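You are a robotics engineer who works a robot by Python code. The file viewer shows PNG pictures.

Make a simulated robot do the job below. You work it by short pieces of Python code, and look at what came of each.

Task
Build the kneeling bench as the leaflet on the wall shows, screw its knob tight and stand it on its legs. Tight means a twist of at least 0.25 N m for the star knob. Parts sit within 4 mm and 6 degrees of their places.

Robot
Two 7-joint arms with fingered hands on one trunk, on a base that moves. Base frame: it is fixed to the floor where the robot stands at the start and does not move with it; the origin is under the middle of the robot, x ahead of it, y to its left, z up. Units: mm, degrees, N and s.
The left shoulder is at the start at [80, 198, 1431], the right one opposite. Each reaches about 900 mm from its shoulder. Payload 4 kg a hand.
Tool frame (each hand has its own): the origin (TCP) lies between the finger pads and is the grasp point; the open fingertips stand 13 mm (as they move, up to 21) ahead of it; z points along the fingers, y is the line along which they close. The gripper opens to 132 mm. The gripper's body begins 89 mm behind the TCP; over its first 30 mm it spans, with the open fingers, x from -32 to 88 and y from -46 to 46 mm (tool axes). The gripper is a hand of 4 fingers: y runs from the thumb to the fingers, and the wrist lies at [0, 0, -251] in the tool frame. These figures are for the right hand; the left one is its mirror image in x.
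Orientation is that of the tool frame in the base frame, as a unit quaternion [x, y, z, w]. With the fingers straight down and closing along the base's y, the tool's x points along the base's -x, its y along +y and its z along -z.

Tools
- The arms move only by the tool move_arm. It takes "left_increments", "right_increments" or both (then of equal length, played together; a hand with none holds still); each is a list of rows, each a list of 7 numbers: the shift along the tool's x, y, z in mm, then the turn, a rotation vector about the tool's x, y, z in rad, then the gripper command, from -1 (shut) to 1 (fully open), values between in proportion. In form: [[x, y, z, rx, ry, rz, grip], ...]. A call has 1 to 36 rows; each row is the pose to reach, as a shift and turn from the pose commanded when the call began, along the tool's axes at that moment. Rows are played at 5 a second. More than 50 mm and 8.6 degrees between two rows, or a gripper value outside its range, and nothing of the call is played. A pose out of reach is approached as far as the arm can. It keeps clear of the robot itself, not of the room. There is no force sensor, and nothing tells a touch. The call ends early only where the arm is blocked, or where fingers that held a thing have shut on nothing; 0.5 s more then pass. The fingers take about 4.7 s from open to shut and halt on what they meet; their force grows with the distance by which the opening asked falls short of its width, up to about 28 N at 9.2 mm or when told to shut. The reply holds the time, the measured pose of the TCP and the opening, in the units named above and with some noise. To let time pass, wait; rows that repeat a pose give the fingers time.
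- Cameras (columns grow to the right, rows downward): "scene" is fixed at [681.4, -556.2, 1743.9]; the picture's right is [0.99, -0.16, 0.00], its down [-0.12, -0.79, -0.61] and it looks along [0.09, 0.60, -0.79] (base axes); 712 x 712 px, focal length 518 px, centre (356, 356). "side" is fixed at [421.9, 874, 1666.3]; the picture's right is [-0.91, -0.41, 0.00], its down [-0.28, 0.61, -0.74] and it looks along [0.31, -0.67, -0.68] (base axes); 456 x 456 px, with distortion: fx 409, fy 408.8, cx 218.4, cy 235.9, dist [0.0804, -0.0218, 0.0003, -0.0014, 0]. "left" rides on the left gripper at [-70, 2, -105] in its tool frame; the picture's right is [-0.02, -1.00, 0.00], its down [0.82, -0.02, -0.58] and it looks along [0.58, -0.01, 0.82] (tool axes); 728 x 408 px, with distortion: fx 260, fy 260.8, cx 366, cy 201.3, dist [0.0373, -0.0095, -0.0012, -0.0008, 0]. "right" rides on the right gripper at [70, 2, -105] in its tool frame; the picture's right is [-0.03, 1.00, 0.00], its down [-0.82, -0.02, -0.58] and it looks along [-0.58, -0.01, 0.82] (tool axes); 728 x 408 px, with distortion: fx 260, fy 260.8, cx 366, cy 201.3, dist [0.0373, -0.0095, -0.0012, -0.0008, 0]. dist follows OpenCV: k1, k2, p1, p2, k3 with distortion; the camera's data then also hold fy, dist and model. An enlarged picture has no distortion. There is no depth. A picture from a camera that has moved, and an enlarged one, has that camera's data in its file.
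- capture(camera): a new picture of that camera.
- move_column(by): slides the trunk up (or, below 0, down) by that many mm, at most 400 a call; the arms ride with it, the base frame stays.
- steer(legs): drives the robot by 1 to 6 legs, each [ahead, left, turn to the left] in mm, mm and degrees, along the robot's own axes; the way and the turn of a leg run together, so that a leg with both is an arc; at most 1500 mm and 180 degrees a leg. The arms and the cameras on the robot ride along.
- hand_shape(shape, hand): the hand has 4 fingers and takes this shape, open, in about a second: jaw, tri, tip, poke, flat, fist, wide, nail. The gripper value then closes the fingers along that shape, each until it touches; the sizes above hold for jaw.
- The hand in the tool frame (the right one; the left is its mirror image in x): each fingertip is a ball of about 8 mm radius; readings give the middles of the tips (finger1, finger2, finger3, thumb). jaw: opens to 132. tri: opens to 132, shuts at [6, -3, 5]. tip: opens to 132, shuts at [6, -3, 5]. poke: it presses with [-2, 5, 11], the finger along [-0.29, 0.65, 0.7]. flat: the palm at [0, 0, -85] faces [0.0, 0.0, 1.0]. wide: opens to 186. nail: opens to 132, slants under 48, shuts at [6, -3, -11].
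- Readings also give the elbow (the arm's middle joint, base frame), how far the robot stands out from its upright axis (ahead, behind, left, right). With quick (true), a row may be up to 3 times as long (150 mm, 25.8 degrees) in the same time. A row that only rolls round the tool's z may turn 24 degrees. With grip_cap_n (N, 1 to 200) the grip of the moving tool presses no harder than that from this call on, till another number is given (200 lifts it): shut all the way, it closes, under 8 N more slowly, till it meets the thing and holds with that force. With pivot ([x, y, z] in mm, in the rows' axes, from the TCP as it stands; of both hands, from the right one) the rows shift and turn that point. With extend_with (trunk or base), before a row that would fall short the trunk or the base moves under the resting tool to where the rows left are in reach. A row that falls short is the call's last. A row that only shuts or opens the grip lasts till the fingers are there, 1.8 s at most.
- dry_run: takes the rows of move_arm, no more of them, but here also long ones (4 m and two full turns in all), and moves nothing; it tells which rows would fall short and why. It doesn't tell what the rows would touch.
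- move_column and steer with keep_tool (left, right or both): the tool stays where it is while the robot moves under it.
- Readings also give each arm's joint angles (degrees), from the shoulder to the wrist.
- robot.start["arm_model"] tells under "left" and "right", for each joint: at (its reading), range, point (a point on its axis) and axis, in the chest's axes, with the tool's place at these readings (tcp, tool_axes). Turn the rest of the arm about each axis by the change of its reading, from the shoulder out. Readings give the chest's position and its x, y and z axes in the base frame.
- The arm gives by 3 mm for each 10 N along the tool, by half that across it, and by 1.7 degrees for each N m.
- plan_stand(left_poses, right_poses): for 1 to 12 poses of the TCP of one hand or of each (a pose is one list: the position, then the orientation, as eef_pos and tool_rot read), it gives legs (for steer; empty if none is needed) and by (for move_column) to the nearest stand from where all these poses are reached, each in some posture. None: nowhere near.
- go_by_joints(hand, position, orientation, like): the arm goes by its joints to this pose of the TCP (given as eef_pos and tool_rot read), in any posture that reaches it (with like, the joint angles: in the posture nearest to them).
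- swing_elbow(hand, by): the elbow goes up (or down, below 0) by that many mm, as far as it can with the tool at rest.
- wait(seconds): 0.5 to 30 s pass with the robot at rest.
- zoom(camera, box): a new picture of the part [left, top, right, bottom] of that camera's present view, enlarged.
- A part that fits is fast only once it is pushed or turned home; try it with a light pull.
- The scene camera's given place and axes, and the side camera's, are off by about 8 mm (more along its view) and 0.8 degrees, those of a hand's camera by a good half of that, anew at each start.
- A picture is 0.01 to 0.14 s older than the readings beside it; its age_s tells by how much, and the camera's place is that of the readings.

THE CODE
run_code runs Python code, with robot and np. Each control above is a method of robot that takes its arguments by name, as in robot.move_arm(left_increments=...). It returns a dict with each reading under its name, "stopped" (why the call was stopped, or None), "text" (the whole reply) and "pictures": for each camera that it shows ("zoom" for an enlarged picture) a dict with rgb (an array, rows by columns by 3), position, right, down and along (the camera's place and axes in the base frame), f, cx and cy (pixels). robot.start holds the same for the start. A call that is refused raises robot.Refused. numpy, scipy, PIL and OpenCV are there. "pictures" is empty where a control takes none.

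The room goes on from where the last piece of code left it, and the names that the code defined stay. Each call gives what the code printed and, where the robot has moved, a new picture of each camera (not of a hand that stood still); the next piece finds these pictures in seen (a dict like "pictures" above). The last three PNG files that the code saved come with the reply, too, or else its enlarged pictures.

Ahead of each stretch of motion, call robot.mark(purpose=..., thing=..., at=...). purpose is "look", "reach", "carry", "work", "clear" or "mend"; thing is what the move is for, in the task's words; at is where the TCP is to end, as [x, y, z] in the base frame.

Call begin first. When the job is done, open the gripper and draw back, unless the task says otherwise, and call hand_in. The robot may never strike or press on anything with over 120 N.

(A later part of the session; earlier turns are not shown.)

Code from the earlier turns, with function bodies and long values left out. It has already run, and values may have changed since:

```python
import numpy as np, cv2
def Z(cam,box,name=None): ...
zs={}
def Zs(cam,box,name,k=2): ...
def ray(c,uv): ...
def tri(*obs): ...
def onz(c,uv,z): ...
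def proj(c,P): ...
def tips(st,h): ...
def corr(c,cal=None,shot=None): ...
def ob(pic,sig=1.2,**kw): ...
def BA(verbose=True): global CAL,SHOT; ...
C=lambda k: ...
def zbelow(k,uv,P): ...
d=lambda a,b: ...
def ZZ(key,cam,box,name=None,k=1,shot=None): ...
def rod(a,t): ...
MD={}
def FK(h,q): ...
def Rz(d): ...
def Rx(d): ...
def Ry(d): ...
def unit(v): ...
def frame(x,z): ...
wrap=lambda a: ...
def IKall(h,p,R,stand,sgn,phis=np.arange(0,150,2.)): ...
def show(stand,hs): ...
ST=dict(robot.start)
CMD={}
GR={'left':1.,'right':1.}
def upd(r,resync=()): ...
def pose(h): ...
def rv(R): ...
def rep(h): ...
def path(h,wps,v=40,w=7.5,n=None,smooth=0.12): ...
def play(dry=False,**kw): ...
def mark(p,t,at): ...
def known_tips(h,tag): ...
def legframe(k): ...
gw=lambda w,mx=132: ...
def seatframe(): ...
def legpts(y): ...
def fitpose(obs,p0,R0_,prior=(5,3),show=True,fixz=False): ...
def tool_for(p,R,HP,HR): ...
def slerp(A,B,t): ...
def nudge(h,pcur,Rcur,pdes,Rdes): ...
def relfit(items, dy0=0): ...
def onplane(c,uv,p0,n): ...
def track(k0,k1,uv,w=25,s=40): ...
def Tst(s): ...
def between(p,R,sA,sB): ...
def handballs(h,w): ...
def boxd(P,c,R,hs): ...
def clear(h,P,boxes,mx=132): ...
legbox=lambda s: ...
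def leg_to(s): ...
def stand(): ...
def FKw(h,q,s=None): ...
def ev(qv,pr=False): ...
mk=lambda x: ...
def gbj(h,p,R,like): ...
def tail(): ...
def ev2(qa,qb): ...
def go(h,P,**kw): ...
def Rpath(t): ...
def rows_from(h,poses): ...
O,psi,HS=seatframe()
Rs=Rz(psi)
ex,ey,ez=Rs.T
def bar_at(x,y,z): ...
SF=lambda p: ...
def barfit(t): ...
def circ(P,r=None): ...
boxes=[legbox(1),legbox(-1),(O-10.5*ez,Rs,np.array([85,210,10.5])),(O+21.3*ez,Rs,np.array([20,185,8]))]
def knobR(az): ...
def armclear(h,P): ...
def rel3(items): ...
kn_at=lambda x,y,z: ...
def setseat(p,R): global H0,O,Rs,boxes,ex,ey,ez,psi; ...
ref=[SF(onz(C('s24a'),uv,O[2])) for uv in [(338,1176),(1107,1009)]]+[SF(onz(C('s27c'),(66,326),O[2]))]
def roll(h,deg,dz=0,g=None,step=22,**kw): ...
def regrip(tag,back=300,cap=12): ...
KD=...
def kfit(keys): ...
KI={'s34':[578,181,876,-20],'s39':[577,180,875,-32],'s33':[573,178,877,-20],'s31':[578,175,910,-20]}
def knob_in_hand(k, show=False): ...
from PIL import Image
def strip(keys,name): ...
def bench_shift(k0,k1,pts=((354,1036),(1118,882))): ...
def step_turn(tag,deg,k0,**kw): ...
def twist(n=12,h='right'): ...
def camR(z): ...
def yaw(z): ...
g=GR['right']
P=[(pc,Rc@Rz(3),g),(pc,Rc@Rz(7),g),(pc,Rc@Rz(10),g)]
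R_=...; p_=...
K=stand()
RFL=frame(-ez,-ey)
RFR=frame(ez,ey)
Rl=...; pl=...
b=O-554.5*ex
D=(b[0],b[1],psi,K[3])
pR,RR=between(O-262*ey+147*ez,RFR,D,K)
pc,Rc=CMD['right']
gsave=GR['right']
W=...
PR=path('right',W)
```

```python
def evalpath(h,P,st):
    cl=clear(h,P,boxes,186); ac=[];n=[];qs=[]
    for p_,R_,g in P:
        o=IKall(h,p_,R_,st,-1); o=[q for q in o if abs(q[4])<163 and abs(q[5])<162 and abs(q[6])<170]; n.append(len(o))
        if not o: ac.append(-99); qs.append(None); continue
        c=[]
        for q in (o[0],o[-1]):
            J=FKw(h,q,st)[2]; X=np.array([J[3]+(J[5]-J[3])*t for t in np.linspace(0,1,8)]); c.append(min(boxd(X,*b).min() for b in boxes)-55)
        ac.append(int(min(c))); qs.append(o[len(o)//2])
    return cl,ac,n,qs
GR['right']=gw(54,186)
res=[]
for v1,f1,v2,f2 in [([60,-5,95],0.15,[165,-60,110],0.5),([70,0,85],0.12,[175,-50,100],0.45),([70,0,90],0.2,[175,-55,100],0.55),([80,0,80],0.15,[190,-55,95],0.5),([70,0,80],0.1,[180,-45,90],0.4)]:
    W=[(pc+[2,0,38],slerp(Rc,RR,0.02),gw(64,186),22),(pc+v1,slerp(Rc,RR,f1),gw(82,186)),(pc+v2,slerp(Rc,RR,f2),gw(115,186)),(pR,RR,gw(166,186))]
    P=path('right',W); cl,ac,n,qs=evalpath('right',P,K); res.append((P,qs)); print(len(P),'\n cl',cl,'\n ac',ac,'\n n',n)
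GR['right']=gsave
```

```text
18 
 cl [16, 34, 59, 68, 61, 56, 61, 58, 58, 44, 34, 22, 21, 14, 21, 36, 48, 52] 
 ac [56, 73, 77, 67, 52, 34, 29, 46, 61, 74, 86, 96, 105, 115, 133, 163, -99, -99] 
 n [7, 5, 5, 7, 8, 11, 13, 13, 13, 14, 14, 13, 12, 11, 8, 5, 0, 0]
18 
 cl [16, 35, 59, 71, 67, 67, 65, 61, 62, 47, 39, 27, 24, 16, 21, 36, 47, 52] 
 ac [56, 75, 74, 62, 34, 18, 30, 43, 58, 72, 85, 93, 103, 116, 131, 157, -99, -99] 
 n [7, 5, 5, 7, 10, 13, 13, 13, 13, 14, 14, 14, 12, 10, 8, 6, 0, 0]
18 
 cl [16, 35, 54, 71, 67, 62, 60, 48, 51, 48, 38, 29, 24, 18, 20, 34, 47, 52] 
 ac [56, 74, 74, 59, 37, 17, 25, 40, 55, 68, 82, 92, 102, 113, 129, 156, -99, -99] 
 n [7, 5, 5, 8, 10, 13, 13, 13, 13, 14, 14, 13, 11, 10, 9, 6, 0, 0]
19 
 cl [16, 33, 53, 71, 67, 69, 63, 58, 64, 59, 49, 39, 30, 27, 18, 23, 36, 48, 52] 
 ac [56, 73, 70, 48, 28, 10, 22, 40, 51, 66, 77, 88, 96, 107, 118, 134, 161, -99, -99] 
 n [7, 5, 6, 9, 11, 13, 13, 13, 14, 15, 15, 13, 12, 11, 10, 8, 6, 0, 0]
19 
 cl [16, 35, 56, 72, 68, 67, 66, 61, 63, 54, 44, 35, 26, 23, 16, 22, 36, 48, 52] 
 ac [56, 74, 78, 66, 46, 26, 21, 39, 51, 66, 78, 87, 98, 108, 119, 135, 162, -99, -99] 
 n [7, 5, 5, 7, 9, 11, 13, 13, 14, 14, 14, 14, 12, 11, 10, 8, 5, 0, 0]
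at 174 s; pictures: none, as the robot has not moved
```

```python
pR,RR=between(O-265*ey+160*ez,rod(ex,np.radians(-22))@RFR,D,K); print(pR,RR[:,2])
GR['right']=gw(54,186)
res=[]
for v1,f1,v2,f2 in [([60,-3,100],0.15,[175,-55,120],0.5),([62,0,100],0.15,[185,-55,118],0.5),([62,0,100],0.15,[190,-65,120],0.55)]:
    W=[(pc+[2,0,38],slerp(Rc,RR,0.02),gw(64,186),22),(pc+v1,slerp(Rc,RR,f1),gw(82,186)),(pc+v2,slerp(Rc,RR,f2),gw(112,186)),(pR,RR,gw(158,186))]
    P=path('right',W); cl,ac,n,qs=evalpath('right',P,K); res.append((P,qs)); print(len(P),'\n cl',cl,'\n ac',ac,'\n n',n)
GR['right']=gsave
PR,qs=res[1]
for q in qs: print(q.round(0))
play(dry=True,right=PR)
lg=leg_to(D); print(lg)
def along_leg(s0,lg,t):
    th=lg[2]*t; d=Rz(s0[2]+th/2)@np.array([lg[0],lg[1],0])*t*np.sinc(np.radians(th/2)/np.pi); return (s0[0]+d[0],s0[1]+d[1],s0[2]+th,s0[3])
SS=[along_leg(K,lg,t) for t in np.linspace(0,1,11)]; print(SS[-1],D)
print('left',clear('left',[between(*CMD['left'],K,s)+(GR['left'],) for s in SS],boxes,186))
print('right',clear('right',[between(pR,RR,K,s)+(gw(158,186),) for s in SS],boxes,186))
print([np.round(between(pR-251*RR[:,2],RR,K,s)[0]) for s in SS[::2]])
```

```text
[779.8  12.9 982.9] [-0.4  0.8 -0.4]
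17 
 cl [15, 33, 60, 71, 66, 69, 82, 86, 74, 57, 42, 32, 21, 22, 37, 47, 51] 
 ac [55, 72, 76, 74, 61, 52, 42, 42, 49, 64, 77, 90, 105, 120, 151, 174, 187] 
 n [7, 5, 5, 6, 7, 9, 11, 12, 14, 14, 15, 14, 12, 11, 6, 4, 2]
17 
 cl [15, 33, 60, 73, 70, 75, 89, 90, 77, 59, 44, 34, 23, 23, 37, 47, 51] 
 ac [55, 72, 76, 74, 58, 48, 36, 39, 51, 67, 77, 90, 105, 120, 150, 174, 187] 
 n [7, 5, 5, 6, 8, 9, 11, 13, 14, 14, 15, 14, 12, 11, 6, 4, 2]
17 
 cl [15, 33, 60, 73, 70, 74, 86, 88, 77, 61, 47, 36, 25, 24, 38, 47, 51] 
 ac [55, 72, 75, 73, 59, 49, 38, 40, 52, 64, 78, 90, 106, 120, 151, 174, 187] 
 n [7, 5, 5, 6, 7, 9, 11, 13, 14, 15, 15, 14, 12, 11, 6, 4, 2]
[ -25.  -23.   81.   48.   50. -134.  161.]
[ -25.  -24.   84.   48.   52. -136.  161.]
[ -23.  -23.   82.   54.   58. -143.  162.]
[ -18.  -17.   79.   58.   65. -148.  158.]
[ -13.  -13.   76.   59.   67. -145.  148.]
[  -7.  -10.   74.   59.   69. -140.  134.]
[  -0.   -5.   68.   59.   74. -137.  123.]
[   6.   -2.   65.   57.   79. -134.  110.]
[  11.    1.   62.   55.   85. -133.  101.]
[  15.    1.   64.   49.   90. -132.   89.]
[  19.    2.   64.   43.   96. -132.   80.]
[  23.    7.   57.   44.  106. -137.   76.]
[  26.   12.   52.   40.  114. -142.   70.]
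[  29.   17.   50.   31.  121. -148.   63.]
[  31.   25.   44.   23.  129. -156.   59.]
[  32.   31.   42.   13.  131. -159.   53.]
[  32.   33.   41.   10.  132. -160.   51.]
17 rows: every row is in reach
right fingertips at the last pose, as now bent (base frame): [[791.0, 27.0, 998.0], [800.0, 18.0, 964.0], [764.0, 1.0, 964.0], [761.0, 14.0, 999.0]]
[-106.64585032142026, 164.53147305432367, -22.022850309815436]
(np.float64(22.925148402476793), np.float64(151.7502025559364), np.float64(2.9771496901845644), 1298.0) (np.float64(22.925148402476793), np.float64(151.75020255593643), np.float64(2.977149690184565), 1298.0)
left [64, 61, 59, 57, 55, 54, 52, 50, 49, 47, 46]
right [51, 52, 59, 66, 72, 78, 83, 87, 89, 90, 95]
[array([ 878., -198., 1077.]), array([ 827., -230., 1077.]), array([ 774., -258., 1077.]), array([ 718., -282., 1077.]), array([ 661., -301., 1077.]), array([ 603., -317., 1077.])]
at 174 s; pictures: scene, side
```

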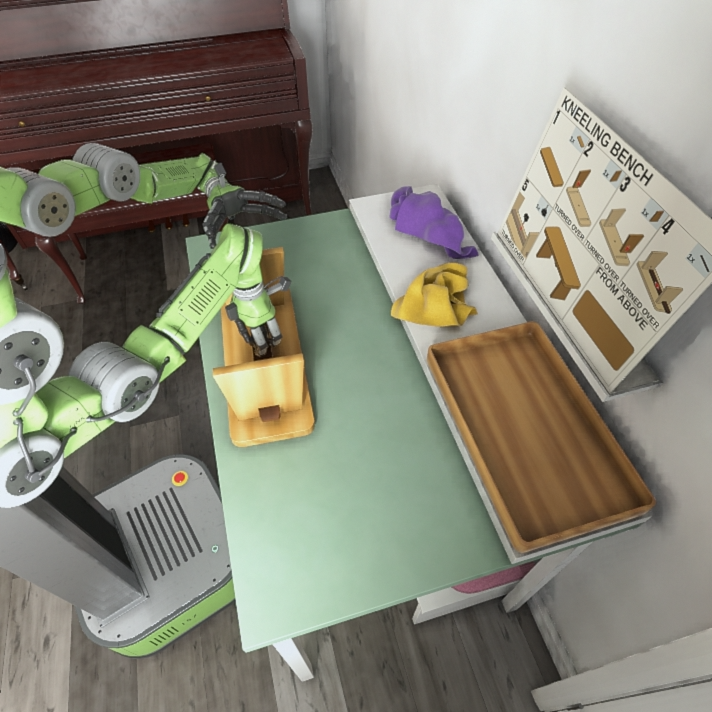

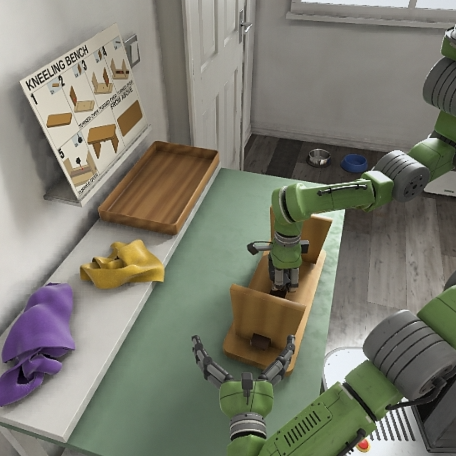

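```python
PR=res[2][0]
mark('clear','star knob',CMD['right'][0])
pc,Rc=CMD['right']
r=play(right=[(pc,Rc,gw(54,186))])
assert ST['right_gripper_width']>48
ZZ('s51o','right',[270,110,470,270],None,2,'s51o'); knob_in_hand('s51o'); print(yaw(zs['s51o'])+22)
mark('reach','kneeling bench',pR)
r=go('right',PR)
ZZ('s52b','side',[255,243,311,299],'b.png',2)
ZZ('s52c','scene',[225,300,290,365],'c.png',1)
```

```text
right t=176.2 p=[576.3 180.2 873.9] w=54.2 q=[ -25.6  -26.1   89.    39.    45.1 -127.4  157.3] chest=[ 168.7   18.7 1293.6] err=[-0.8 -1.7 -0.5] rot=[-0.22, -0.06, -0.07]
s51o knob in hand [1.49, -0.88, -7.11, 57.66] 22.1
-40.7661269598003
17 rows: every row is in reach
right fingertips at the last pose, as now bent (base frame): [[807.0, 37.0, 997.0], [813.0, 25.0, 964.0], [749.0, -5.0, 964.0], [743.0, 8.0, 998.0]]
right t=180.2 p=[781.8  11.2 982. ] w=154.9 q=[  32.5   30.9   43.4   10.9  135.  -162.5   54.5] chest=[ 170.5   19.2 1293.8] err=[ 2.  -1.7 -0.9] rot=[0.09, -0.0, 0.01]
at 180 s; pictures: scene, right, left, side, b.png, c.png
```

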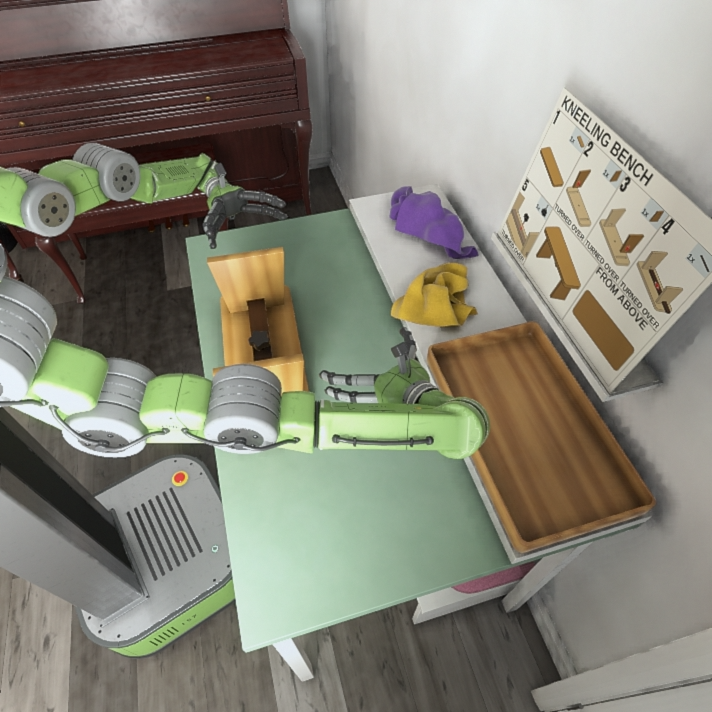

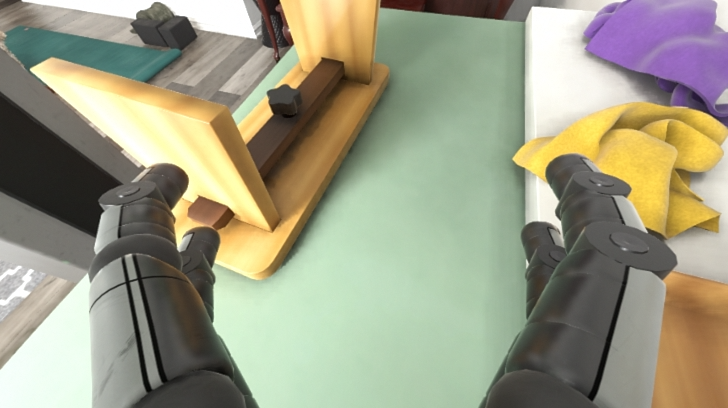

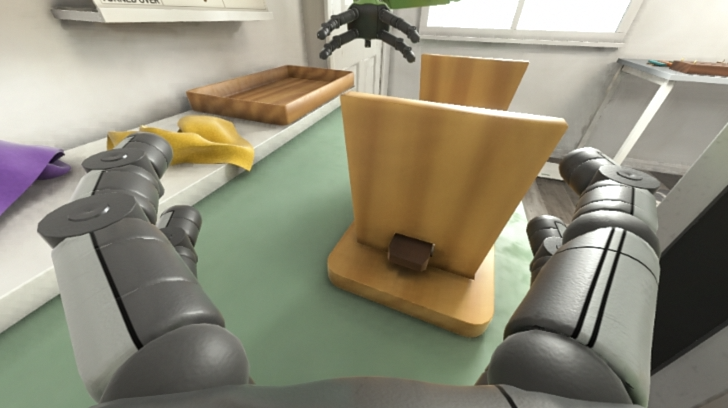

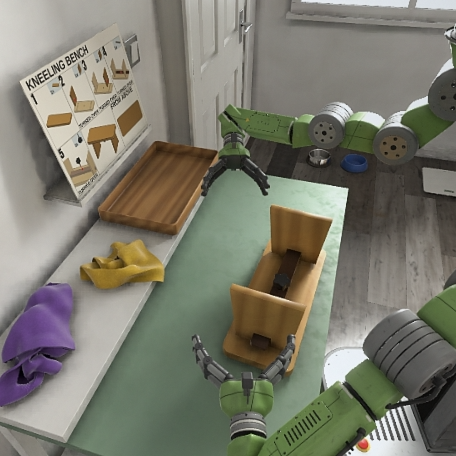

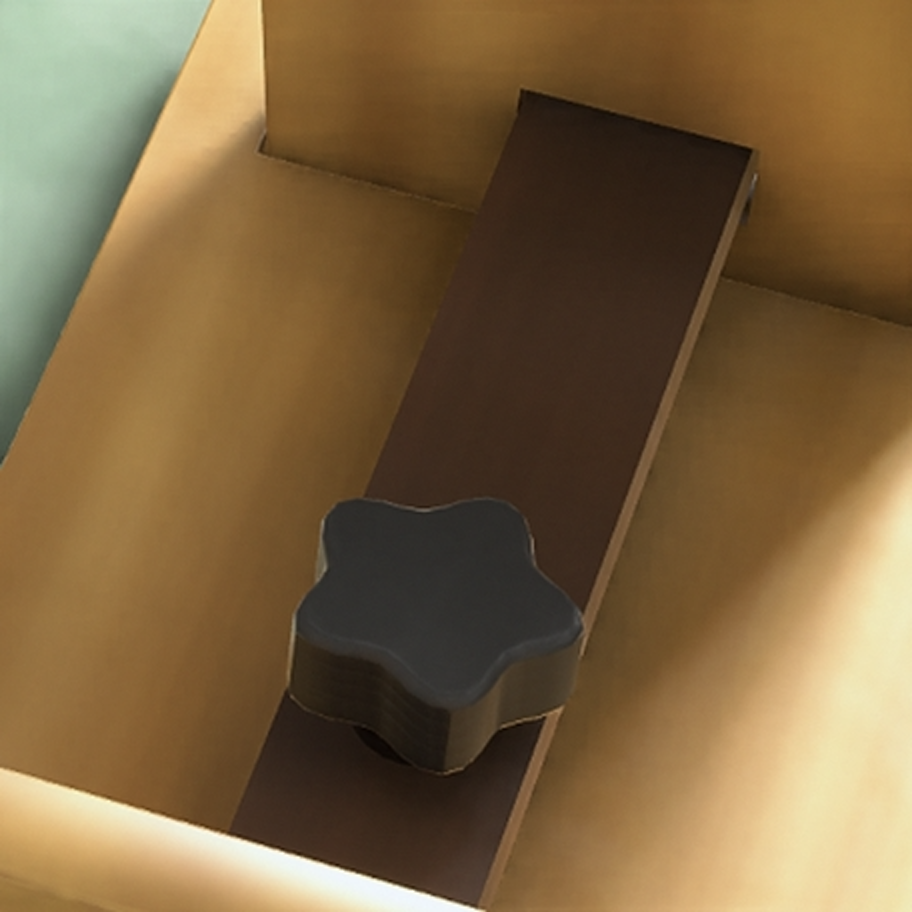

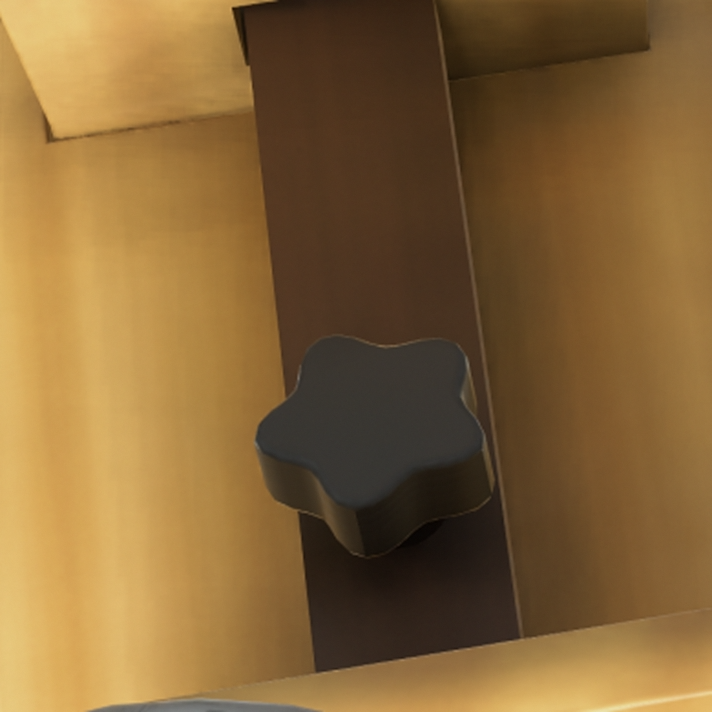

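```python
z=ZZ('s52a','right',[225,68,346,136],None,2,'s52a')
Image.fromarray((255*(z['rgb']/255.)**0.6).astype(np.uint8)).save('a.png')
ZZ('s52d','scene',[490,85,712,400],'c.png',2)
KD['s52']=[('s52b',0,[(324,520),(340,501),(362,498),(425,511),(487,497),(515,505),(529,525),(537,568),(575,603)]),('s52b',1,[(290,697),(305,711),(365,728),(412,765),(440,773),(465,766),(498,731),(555,713)]),
           ('s52c',0,[(257,435),(268,415),(297,390),(304,355),(332,336),(385,347),(438,338),(460,348)]),('s52c',1,[(275,499),(322,518),(345,548),(368,558),(395,548),(432,521),(478,508),(493,490)])]
KI['s52']=[577,180,872,-30]
kfit(['s34','s39','s33','s31','s46','s52'])
```

```text
[20.22, 2.91, 8.01] 0.29084171765519534
s34 [578.07, 181.43, 877.64, -23.61] mid over seat 54.77
s39 [577.56, 179.86, 876.39, -35.01] mid over seat 53.51
s33 [573.24, 178.16, 877.72, -22.95] mid over seat 54.84
s31 [577.64, 175.26, 910.52, -23.37] mid over seat 87.64
s46 [577.44, 180.43, 873.52, -72.39] mid over seat 50.65
s52 [576.73, 180.71, 872.42, -29.44] mid over seat 49.54
at 180 s; pictures: a.png, c.png
```

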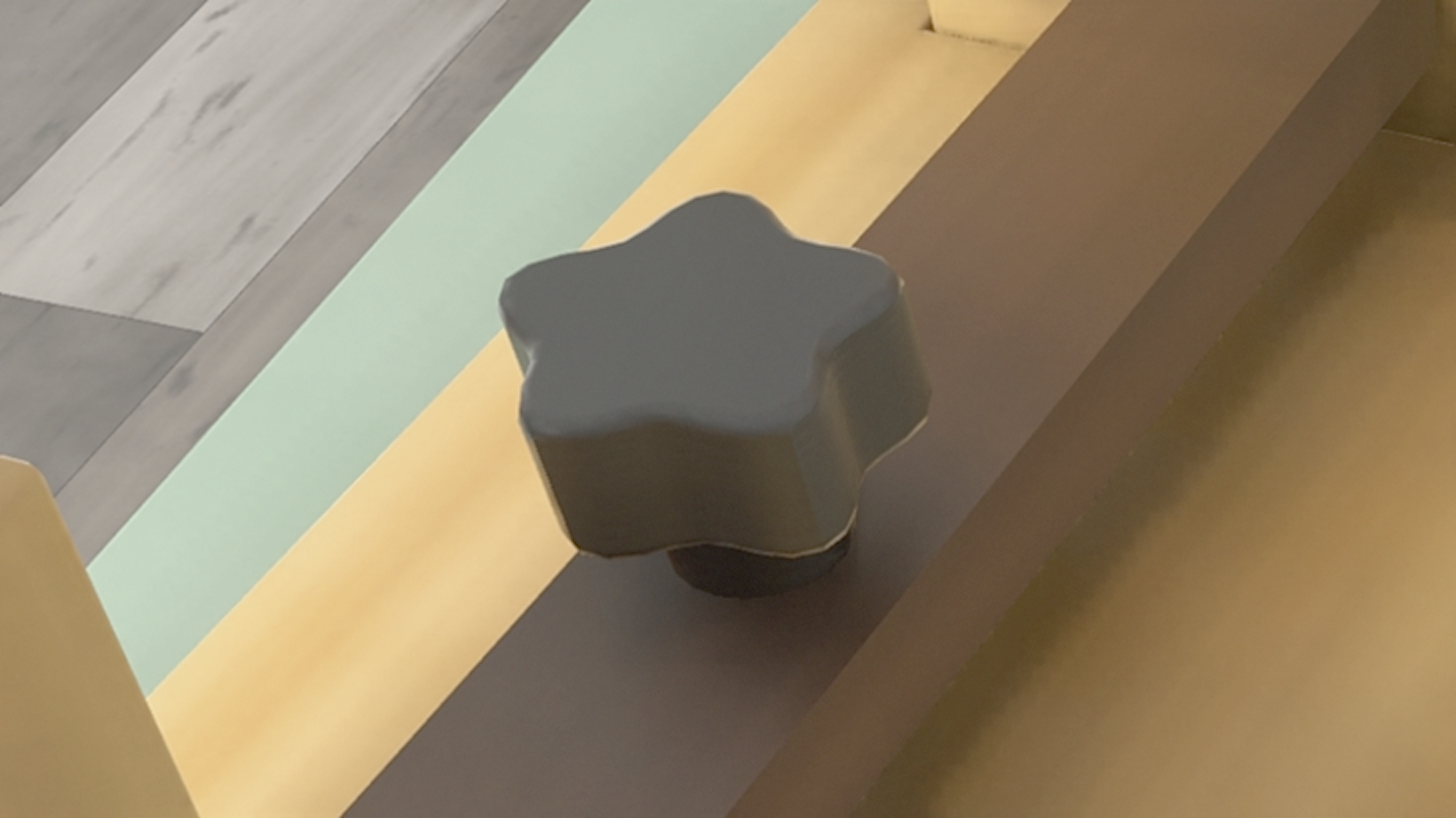

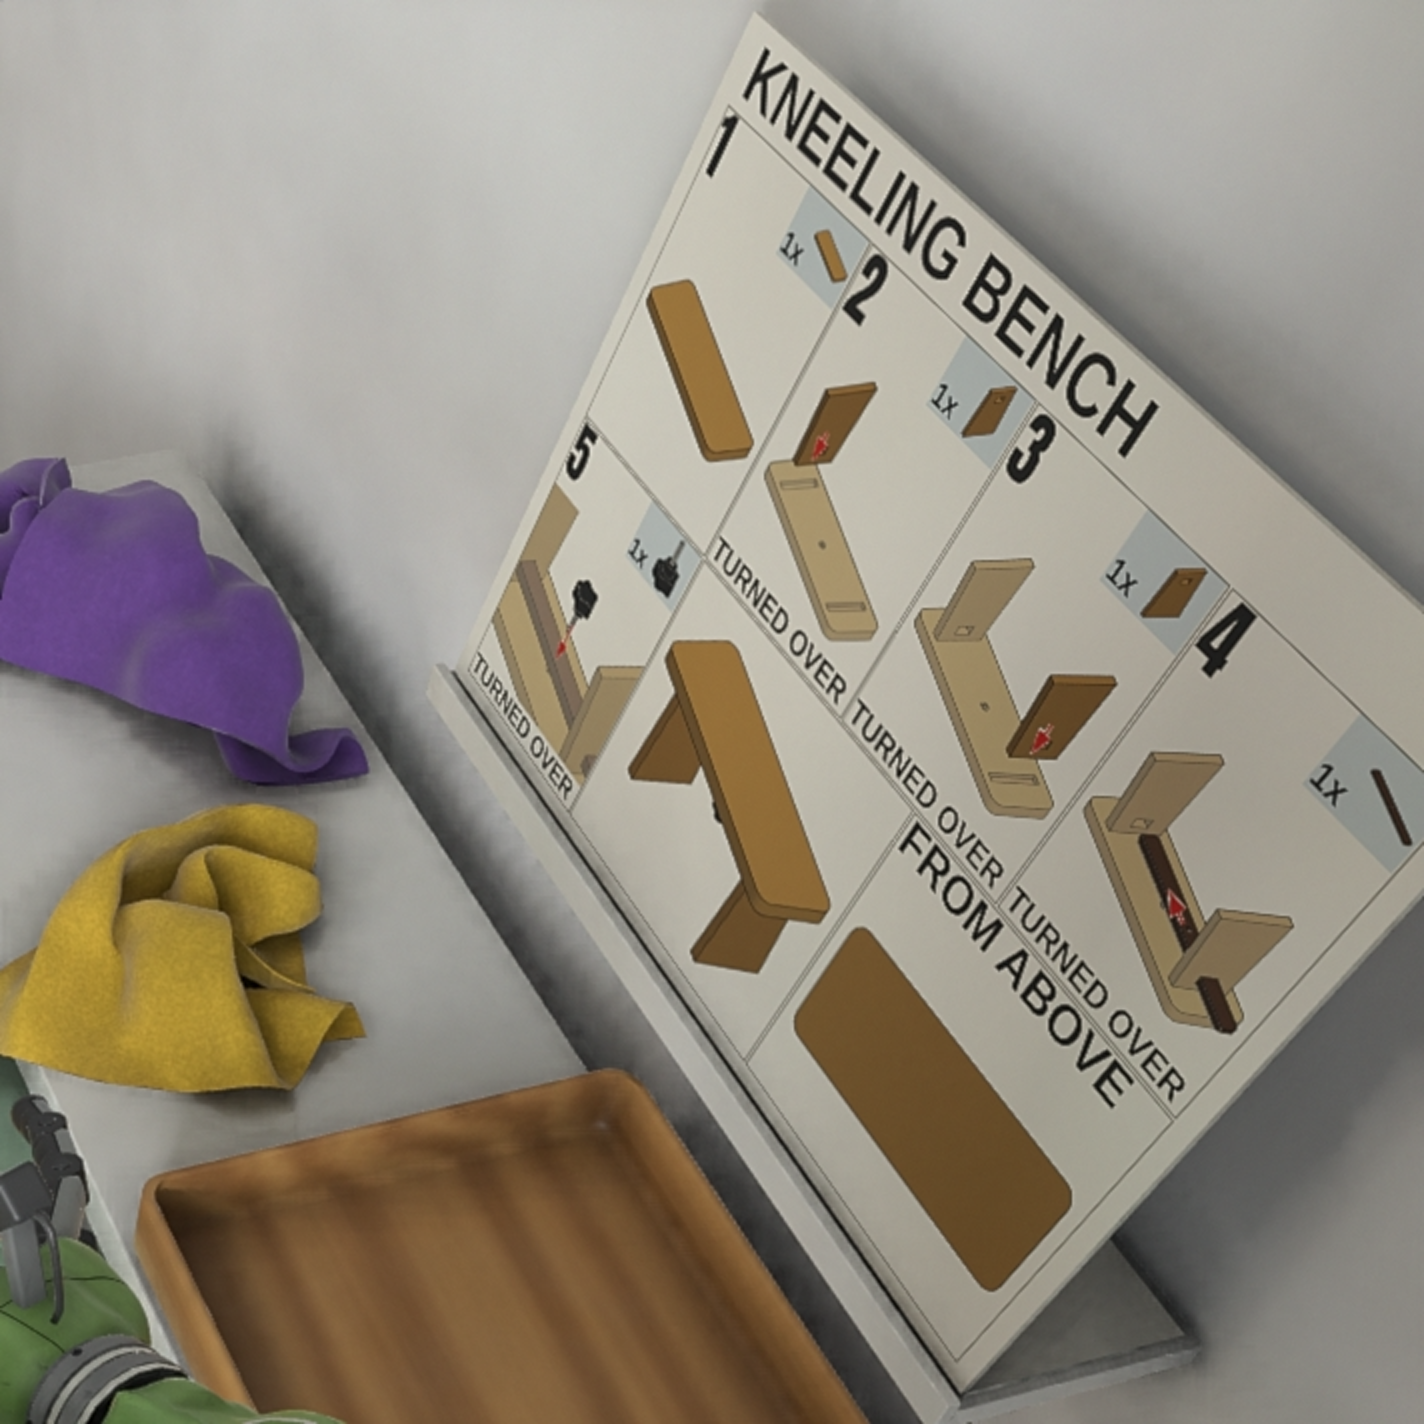

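```python
K=stand(); b=O-552*ex; D=(b[0],b[1],psi,K[3])
mark('reach','kneeling bench',O-153*ey+55*ez)
c0={h:CMD[h] for h in ('left','right')}
r=upd(robot.steer(legs=[leg_to(D)]),resync=('left','right'))
print(r['text']); S1=stand(); print(S1,D)
for h in ('left','right'):
    p,R=between(*c0[h],K,S1); print(h,SF(p),SF(pose(h)[0]),rv(pose(h)[1]@R.T)); rep(h)
```

```text
clock: 182.3
left_eef_pos: [567.3, 393.3, 970.0]
left_tool_rot: [0.487, 0.514, -0.484, 0.514]
left_gripper_width: 167.0
left_shape: wide
left_fingertips: [[-17.7, 90.4, -5.7], [18.4, 90.2, -6.3], [18.5, -91.9, -6.5], [-17.8, -90.3, -6.1]]
left_joint angles: [29.4, 40.6, 24.8, 0.6, 146.2, -158.5, 41.8]
left_elbow: [327.3, 502.3, 1127.8]
right_eef_pos: [594.5, -84.0, 982.4]
right_tool_rot: [0.57, 0.602, 0.384, -0.406]
right_gripper_width: 157.7
right_shape: wide
right_fingertips: [[17.7, 87.1, -2.5], [-18.1, 86.1, -2.2], [-18.2, -86.5, -3.0], [17.1, -86.3, -3.2]]
right_joint angles: [32.6, 30.6, 43.7, 11.1, 134.9, -162.3, 54.5]
right_elbow: [346.7, -168.5, 1139.4]
trunk travel left (down, up): [-703.0, 137.0]
robot x, y, heading: [26.7, 150.6, 3.4]
stands out: [655.0, 275.0, 517.0, 554.0]
chest position: [29.2, 151.1, 1292.7]
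chest axes: [[0.9984, 0.0564, -0.0025], [-0.0564, 0.9984, -0.0007], [0.0025, 0.0009, 1.0]]
(26.7, 150.6, 3.4, 1296.0) (np.float64(25.421774221487226), np.float64(151.88004676971045), np.float64(2.977149690184565), 1298.0)
left [  2.6 212.5 147. ] [  1.7 213.  147.1] [ 0.1 -0.1 -0.2]
left t=182.3 p=[567.3 393.3 970. ] w=167.0 q=[  29.4   40.6   24.8    0.6  146.2 -158.5   41.8] chest=[  29.2  151.1 1292.7] err=[0. 0. 0.] rot=[0.0, 0.0, 0.0]
right [   5.7 -262.3  160. ] [   4.1 -265.1  159.5] [-0.   0.  -0.3]
right t=182.3 p=[594.5 -84.  982.4] w=157.7 q=[  32.6   30.6   43.7   11.1  134.9 -162.3   54.5] chest=[  29.2  151.1 1292.7] err=[0. 0. 0.] rot=[0.0, 0.0, 0.0]
at 182 s; pictures: scene, right, left, side
```

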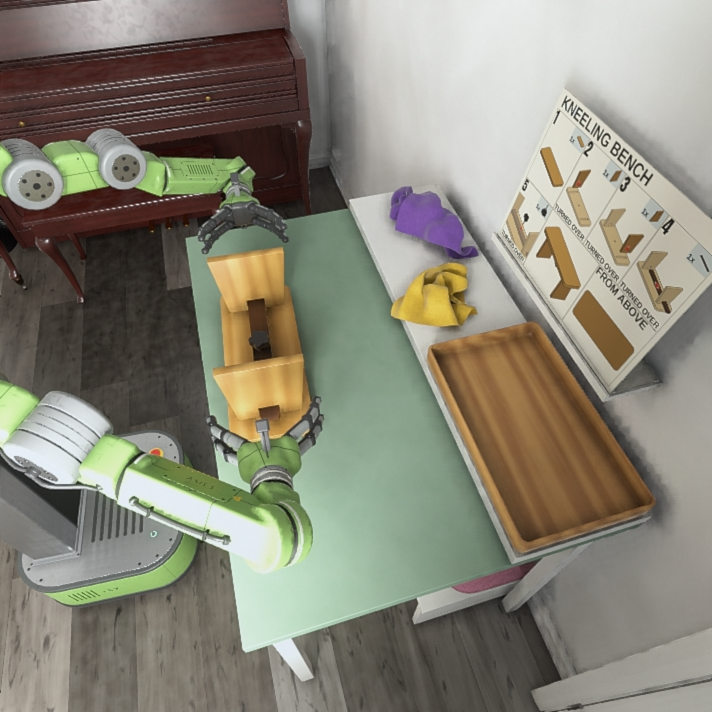

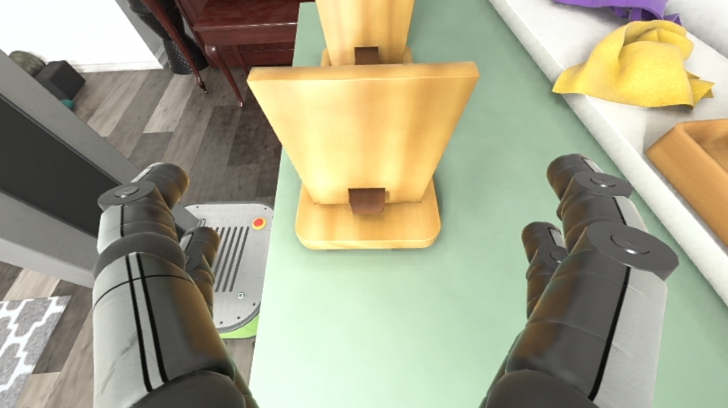

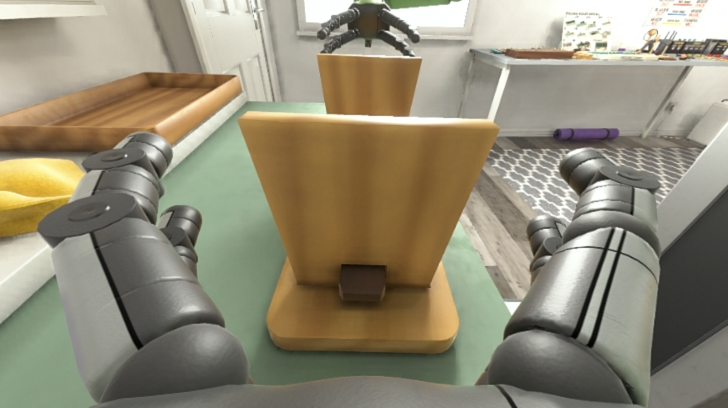

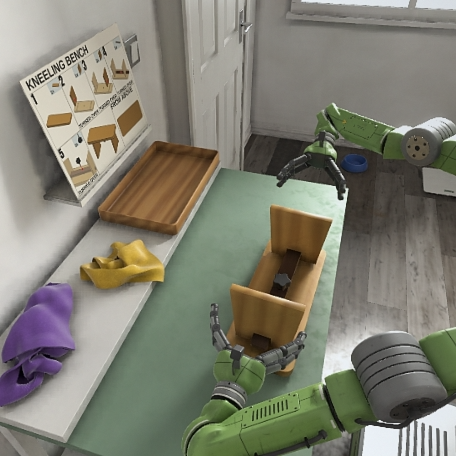

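```python
mark('reach','kneeling bench',O+152*ey+56*ez)
r=upd(robot.move_column(by=-80),resync=('left','right'))
S2=stand(); print(S2)
for h in ('left','right'): print(h,SF(pose(h)[0])); rep(h)
ZZ('s53l','left',[150,0,580,408],'a.png',2,'s53l')
ZZ('s53r','right',[150,0,580,408],'b.png',2,'s53r')
ZZ('s53c','scene',[180,140,310,270],'c.png',1)
```

```text
(26.7, 150.5, 3.4, 1216.0)
left [  1.7 211.3  67.4]
left t=183.8 p=[567.4 391.7 890.3] w=167.0 q=[  29.4   41.3   22.3    2.5  146.3 -158.6   42. ] chest=[  29.4  149.1 1218.2] err=[0. 0. 0.] rot=[0.0, 0.0, 0.0]
right [   4.4 -265.5   78.2]
right t=183.8 p=[594.9 -84.4 901.1] w=157.7 q=[  32.6   30.7   42.1   12.6  135.1 -162.5   54.7] chest=[  29.4  149.1 1218.2] err=[0. 0. 0.] rot=[0.0, 0.0, 0.0]
at 184 s; pictures: scene, right, left, side, a.png, b.png, c.png
```

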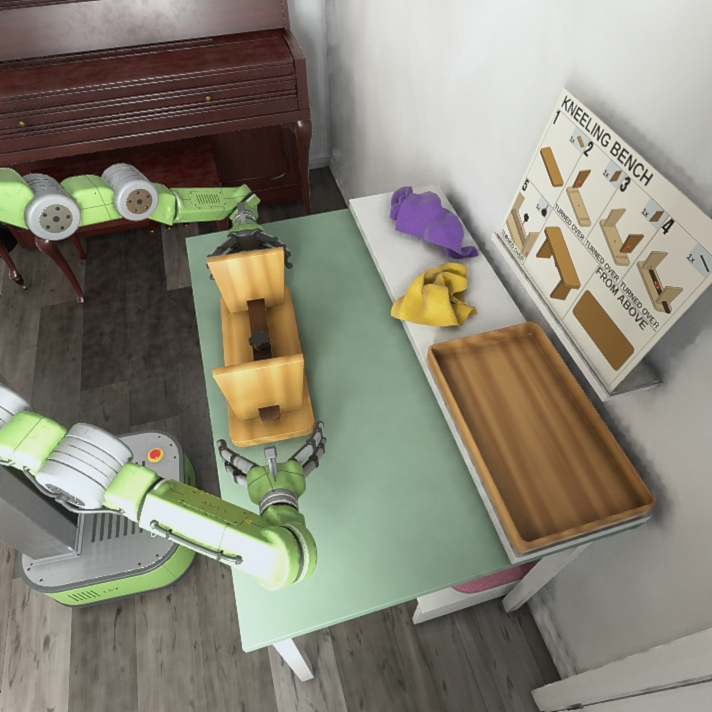

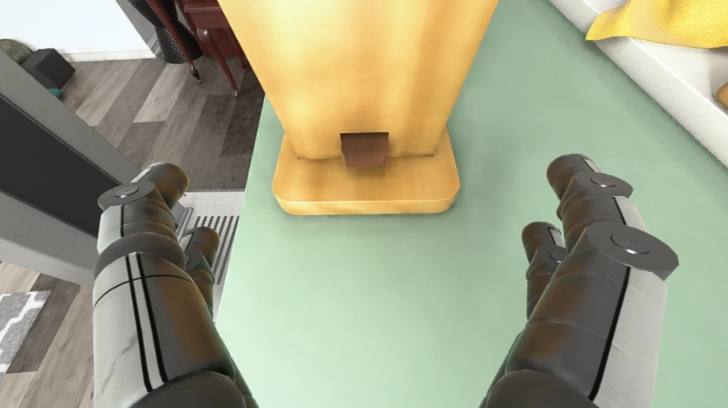

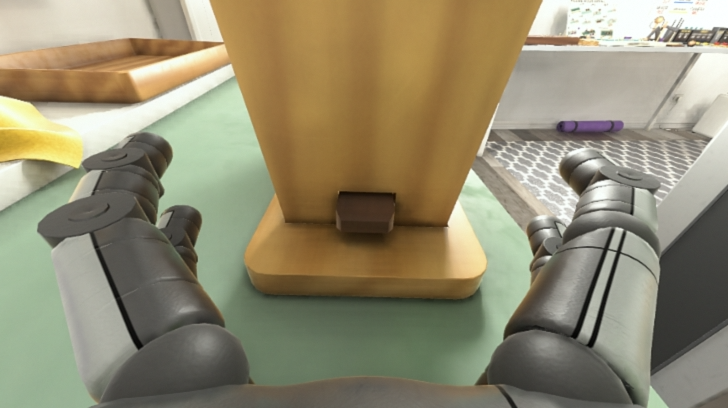

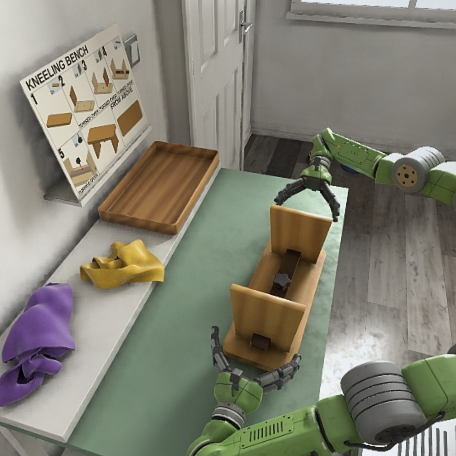

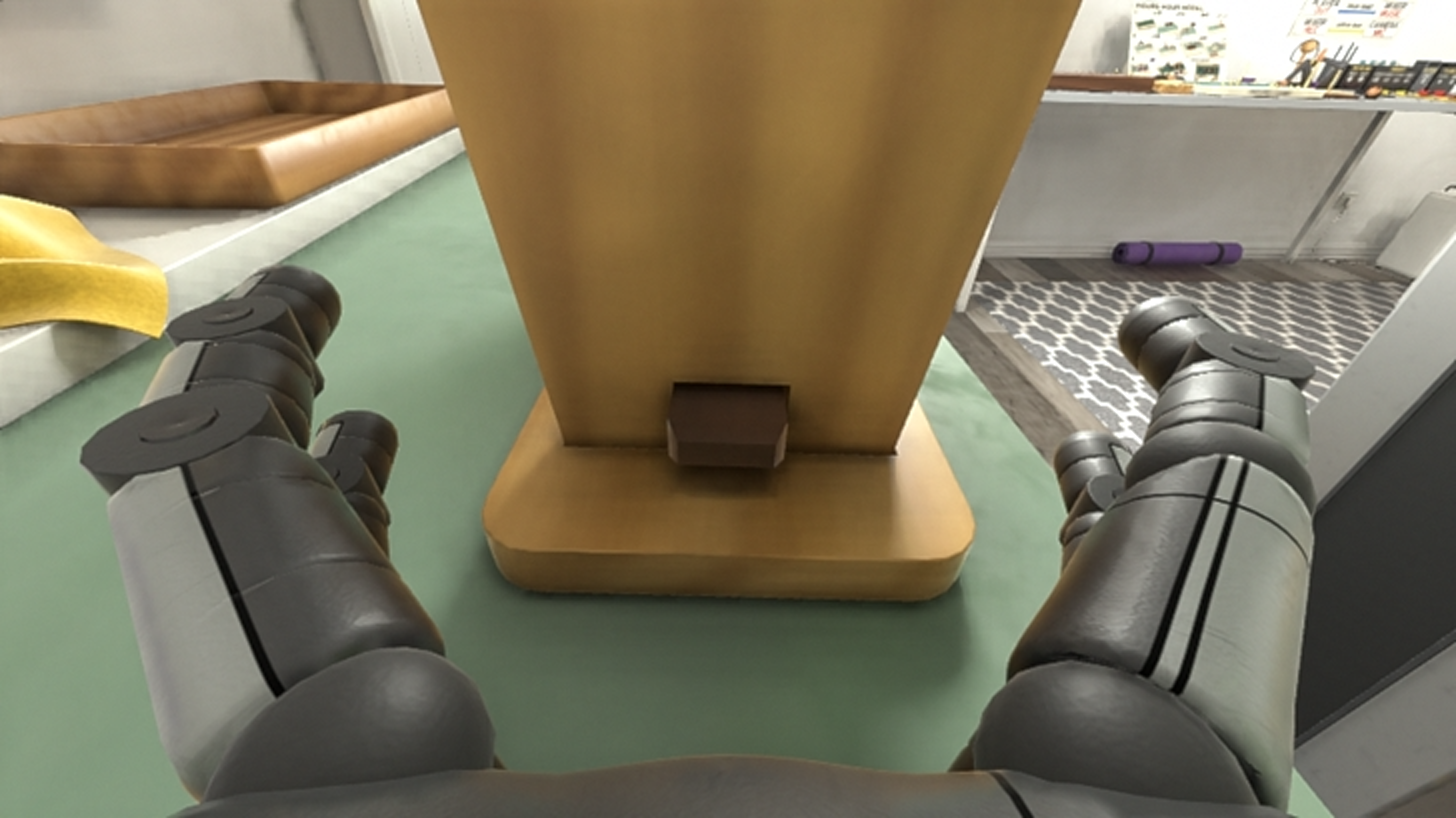

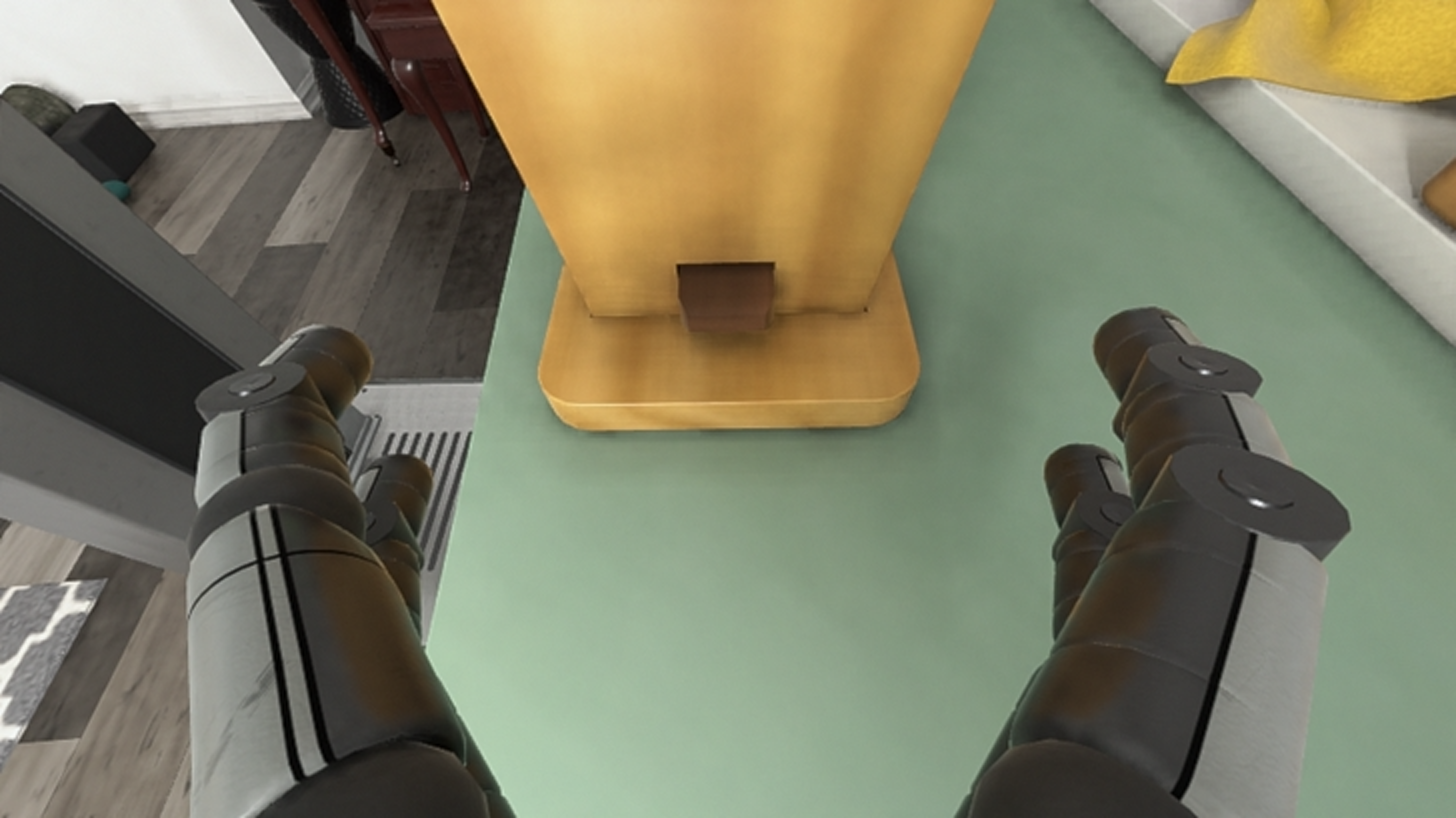

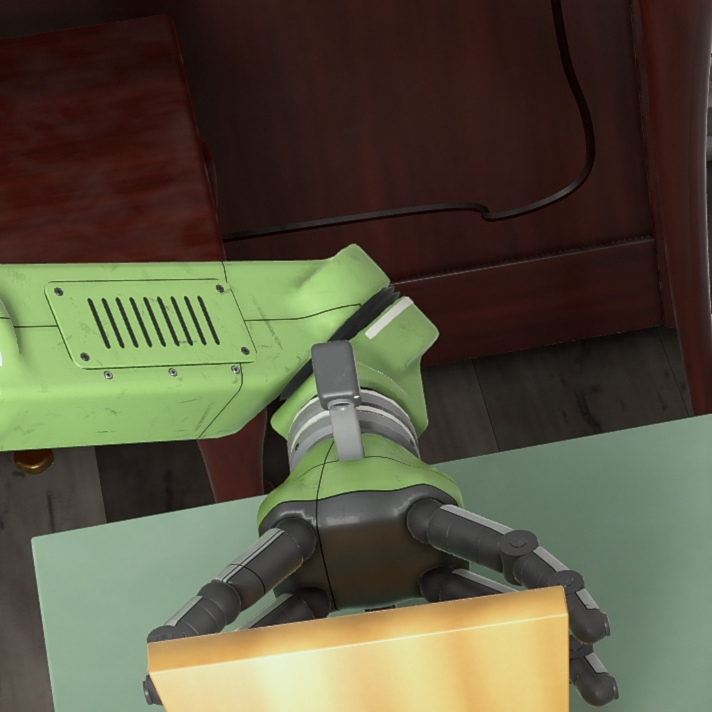

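```python
for k,pts in (('s53l',[(563,446),(897,455)]),('s53r',[(590,317),(867,311)])):
    print(k,[SF(onz(C(k),uv,O[2])) for uv in pts])
ZG=56; YG=152
GL=O+YG*ey+ZG*ez; GRt=O-YG*ey+ZG*ez; g0=gw(166,186)
PA={'left':path('left',[(O+190*ey+(ZG+2)*ez,RFL,g0,12),(GL,RFL,g0,12)],n=11),
    'right':path('right',[(O-195*ey+(ZG+3)*ez,slerp(CMD['right'][1],RFR,0.92),g0,20),(GRt,RFR,g0,14)],n=11)}
for h in PA: print(h,[SF(p[0]).round(0).tolist() for p in PA[h]]); print(np.round(rows_from(h,PA[h]),2)[-1])
play(dry=True,**PA)
def bench_pts():
    P=[(x,z) for x in (-85,85) for z in (-21.4,0)]+[(x,160.7) for x in (-81.5,81.5)]
    return np.array([[x,0,z-ZG] for x,z in P])
for a in range(0,181,15):
    X=bench_pts()@Ry(-a).T; print(a,'need',round(-X[:,2].min()),'x',round(X[:,0].min()),round(X[:,0].max()))
FL={h:PA[h][-1:]+[(G+[0,0,dz],rod(ey,np.radians(-a))@RF,g0) for a,dz in ((0,50),(30,90),(60,95),(90,95),(120,95),(150,95),(180,60),(180,30))] for h,G,RF in (('left',GL,RFL),('right',GRt,RFR))}
play(dry=True,**FL);
```

```text
s53l [array([ 65.1, 159.6,   0. ]), array([-64.6, 159.8,   0. ])]
s53r [array([ -65.6, -160.5,    0. ]), array([  65.6, -160.4,    0. ])]
left [[1.0, 209.0, 66.0], [1.0, 204.0, 63.0], [0.0, 198.0, 60.0], [0.0, 191.0, 58.0], [-0.0, 185.0, 58.0], [-0.0, 178.0, 57.0], [-0.0, 172.0, 57.0], [-0.0, 165.0, 56.0], [-0.0, 158.0, 56.0], [-0.0, 153.0, 56.0], [0.0, 152.0, 56.0]]
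[11.2 -1.9 59.4  0.  -0.  -0.   0.8]
right [[4.0, -259.0, 76.0], [3.0, -246.0, 72.0], [2.0, -231.0, 67.0], [1.0, -217.0, 63.0], [0.0, -204.0, 60.0], [-0.0, -191.0, 59.0], [-0.0, -180.0, 58.0], [-0.0, -169.0, 57.0], [-0.0, -159.0, 56.0], [-0.0, -154.0, 56.0], [-0.0, -152.0, 56.0]]
[ 22.   -4.1 113.6  -0.    0.4   0.    0.8]
11 rows: every row is in reach
left fingertips at the last pose, as now bent (base frame): [[659.0, 344.0, 897.0], [660.0, 344.0, 861.0], [478.0, 334.0, 861.0], [478.0, 335.0, 897.0]]
right fingertips at the last pose, as now bent (base frame): [[671.0, 32.0, 898.0], [671.0, 32.0, 862.0], [498.0, 23.0, 862.0], [497.0, 23.0, 898.0]]
0 need 77 x -85 85
15 need 97 x -106 102
30 need 110 x -123 112
45 need 115 x -132 115
60 need 112 x -131 110
75 need 102 x -122 97
90 need 85 x -105 77
105 need 106 x -122 97
120 need 123 x -131 110
135 need 132 x -132 115
150 need 131 x -123 112
165 need 122 x -106 102
180 need 105 x -85 85
9 rows: every row is in reach
left fingertips at the last pose, as now bent (base frame): [[478.0, 335.0, 891.0], [478.0, 335.0, 927.0], [659.0, 344.0, 927.0], [659.0, 344.0, 891.0]]
right fingertips at the last pose, as now bent (base frame): [[497.0, 23.0, 892.0], [497.0, 23.0, 928.0], [670.0, 32.0, 928.0], [671.0, 32.0, 892.0]]
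at 184 s; pictures: scene, side
```

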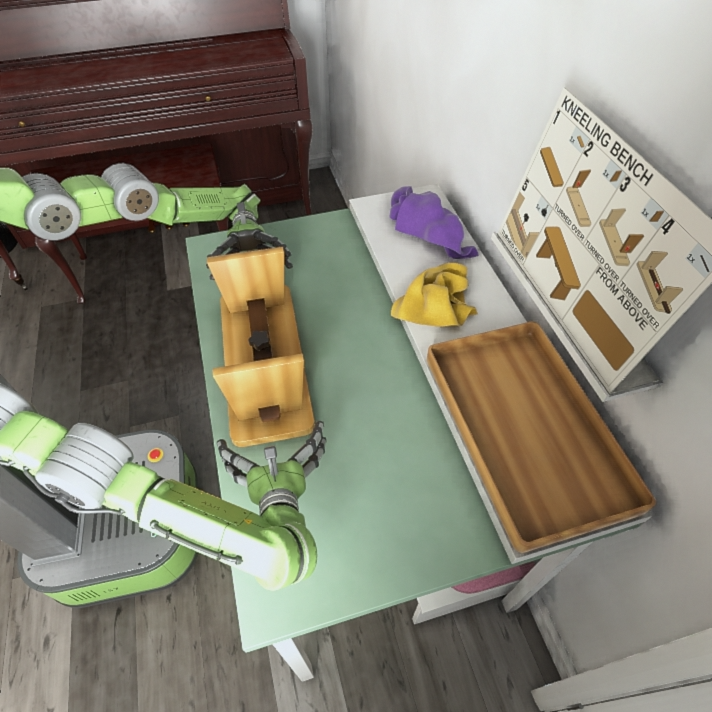

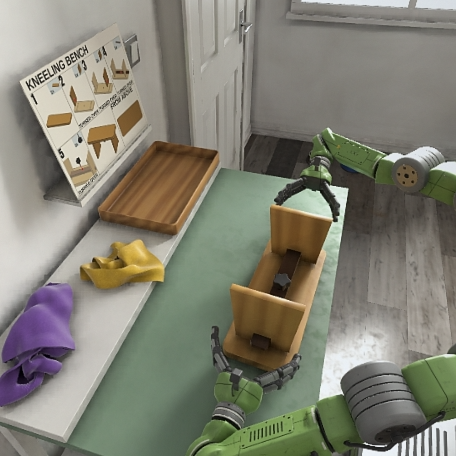

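```python
ZG=54; YG=151.5
GL=O+YG*ey+ZG*ez; GRt=O-(YG+0.4)*ey+ZG*ez; g0=gw(163,186)
PA={'left':path('left',[(O+190*ey+(ZG+3)*ez,RFL,g0,12),(GL,RFL,g0,12)],n=11),
    'right':path('right',[(O-195*ey+(ZG+4)*ez,slerp(CMD['right'][1],RFR,0.9),g0,20),(GRt,RFR,g0,14)],n=11)}
mark('reach','kneeling bench',GRt)
r=play(**PA)
for h in PA: print(h,SF(pose(h)[0]),[SF(t).round(1).tolist() for t in tips(ST,h)])
ZZ('s54b','side',[200,270,330,400],'b.png',3)
ZZ('s54c','scene',[200,345,340,485],'c.png',2)
```

```text
left t=186.9 p=[568.8 332.6 876. ] w=164.6 q=[  23.7   24.6   31.9   17.3  142.9 -147.8   42. ] chest=[  29.1  149.8 1213.9] err=[-0.   0.8 -0.9] rot=[0.18, -0.17, 0.06]
right t=186.9 p=[583.4  29.7 877.8] w=160.7 q=[  23.7   23.    35.    15.5  142.6 -147.6   41.6] chest=[  29.1  149.8 1213.9] err=[-1.2  0.8  0.9] rot=[-0.06, -0.06, 0.17]
left [  0.  152.3  53.1] [[88.6, 157.0, 71.5], [90.1, 157.3, 36.2], [-89.8, 156.9, 34.5], [-89.3, 156.9, 70.5]]
right [  -1.1 -151.    54.9] [[87.7, -155.7, 73.3], [88.4, -154.0, 36.9], [-89.5, -156.6, 37.1], [-89.7, -155.3, 72.9]]
at 187 s; pictures: scene, right, left, side, b.png, c.png
```

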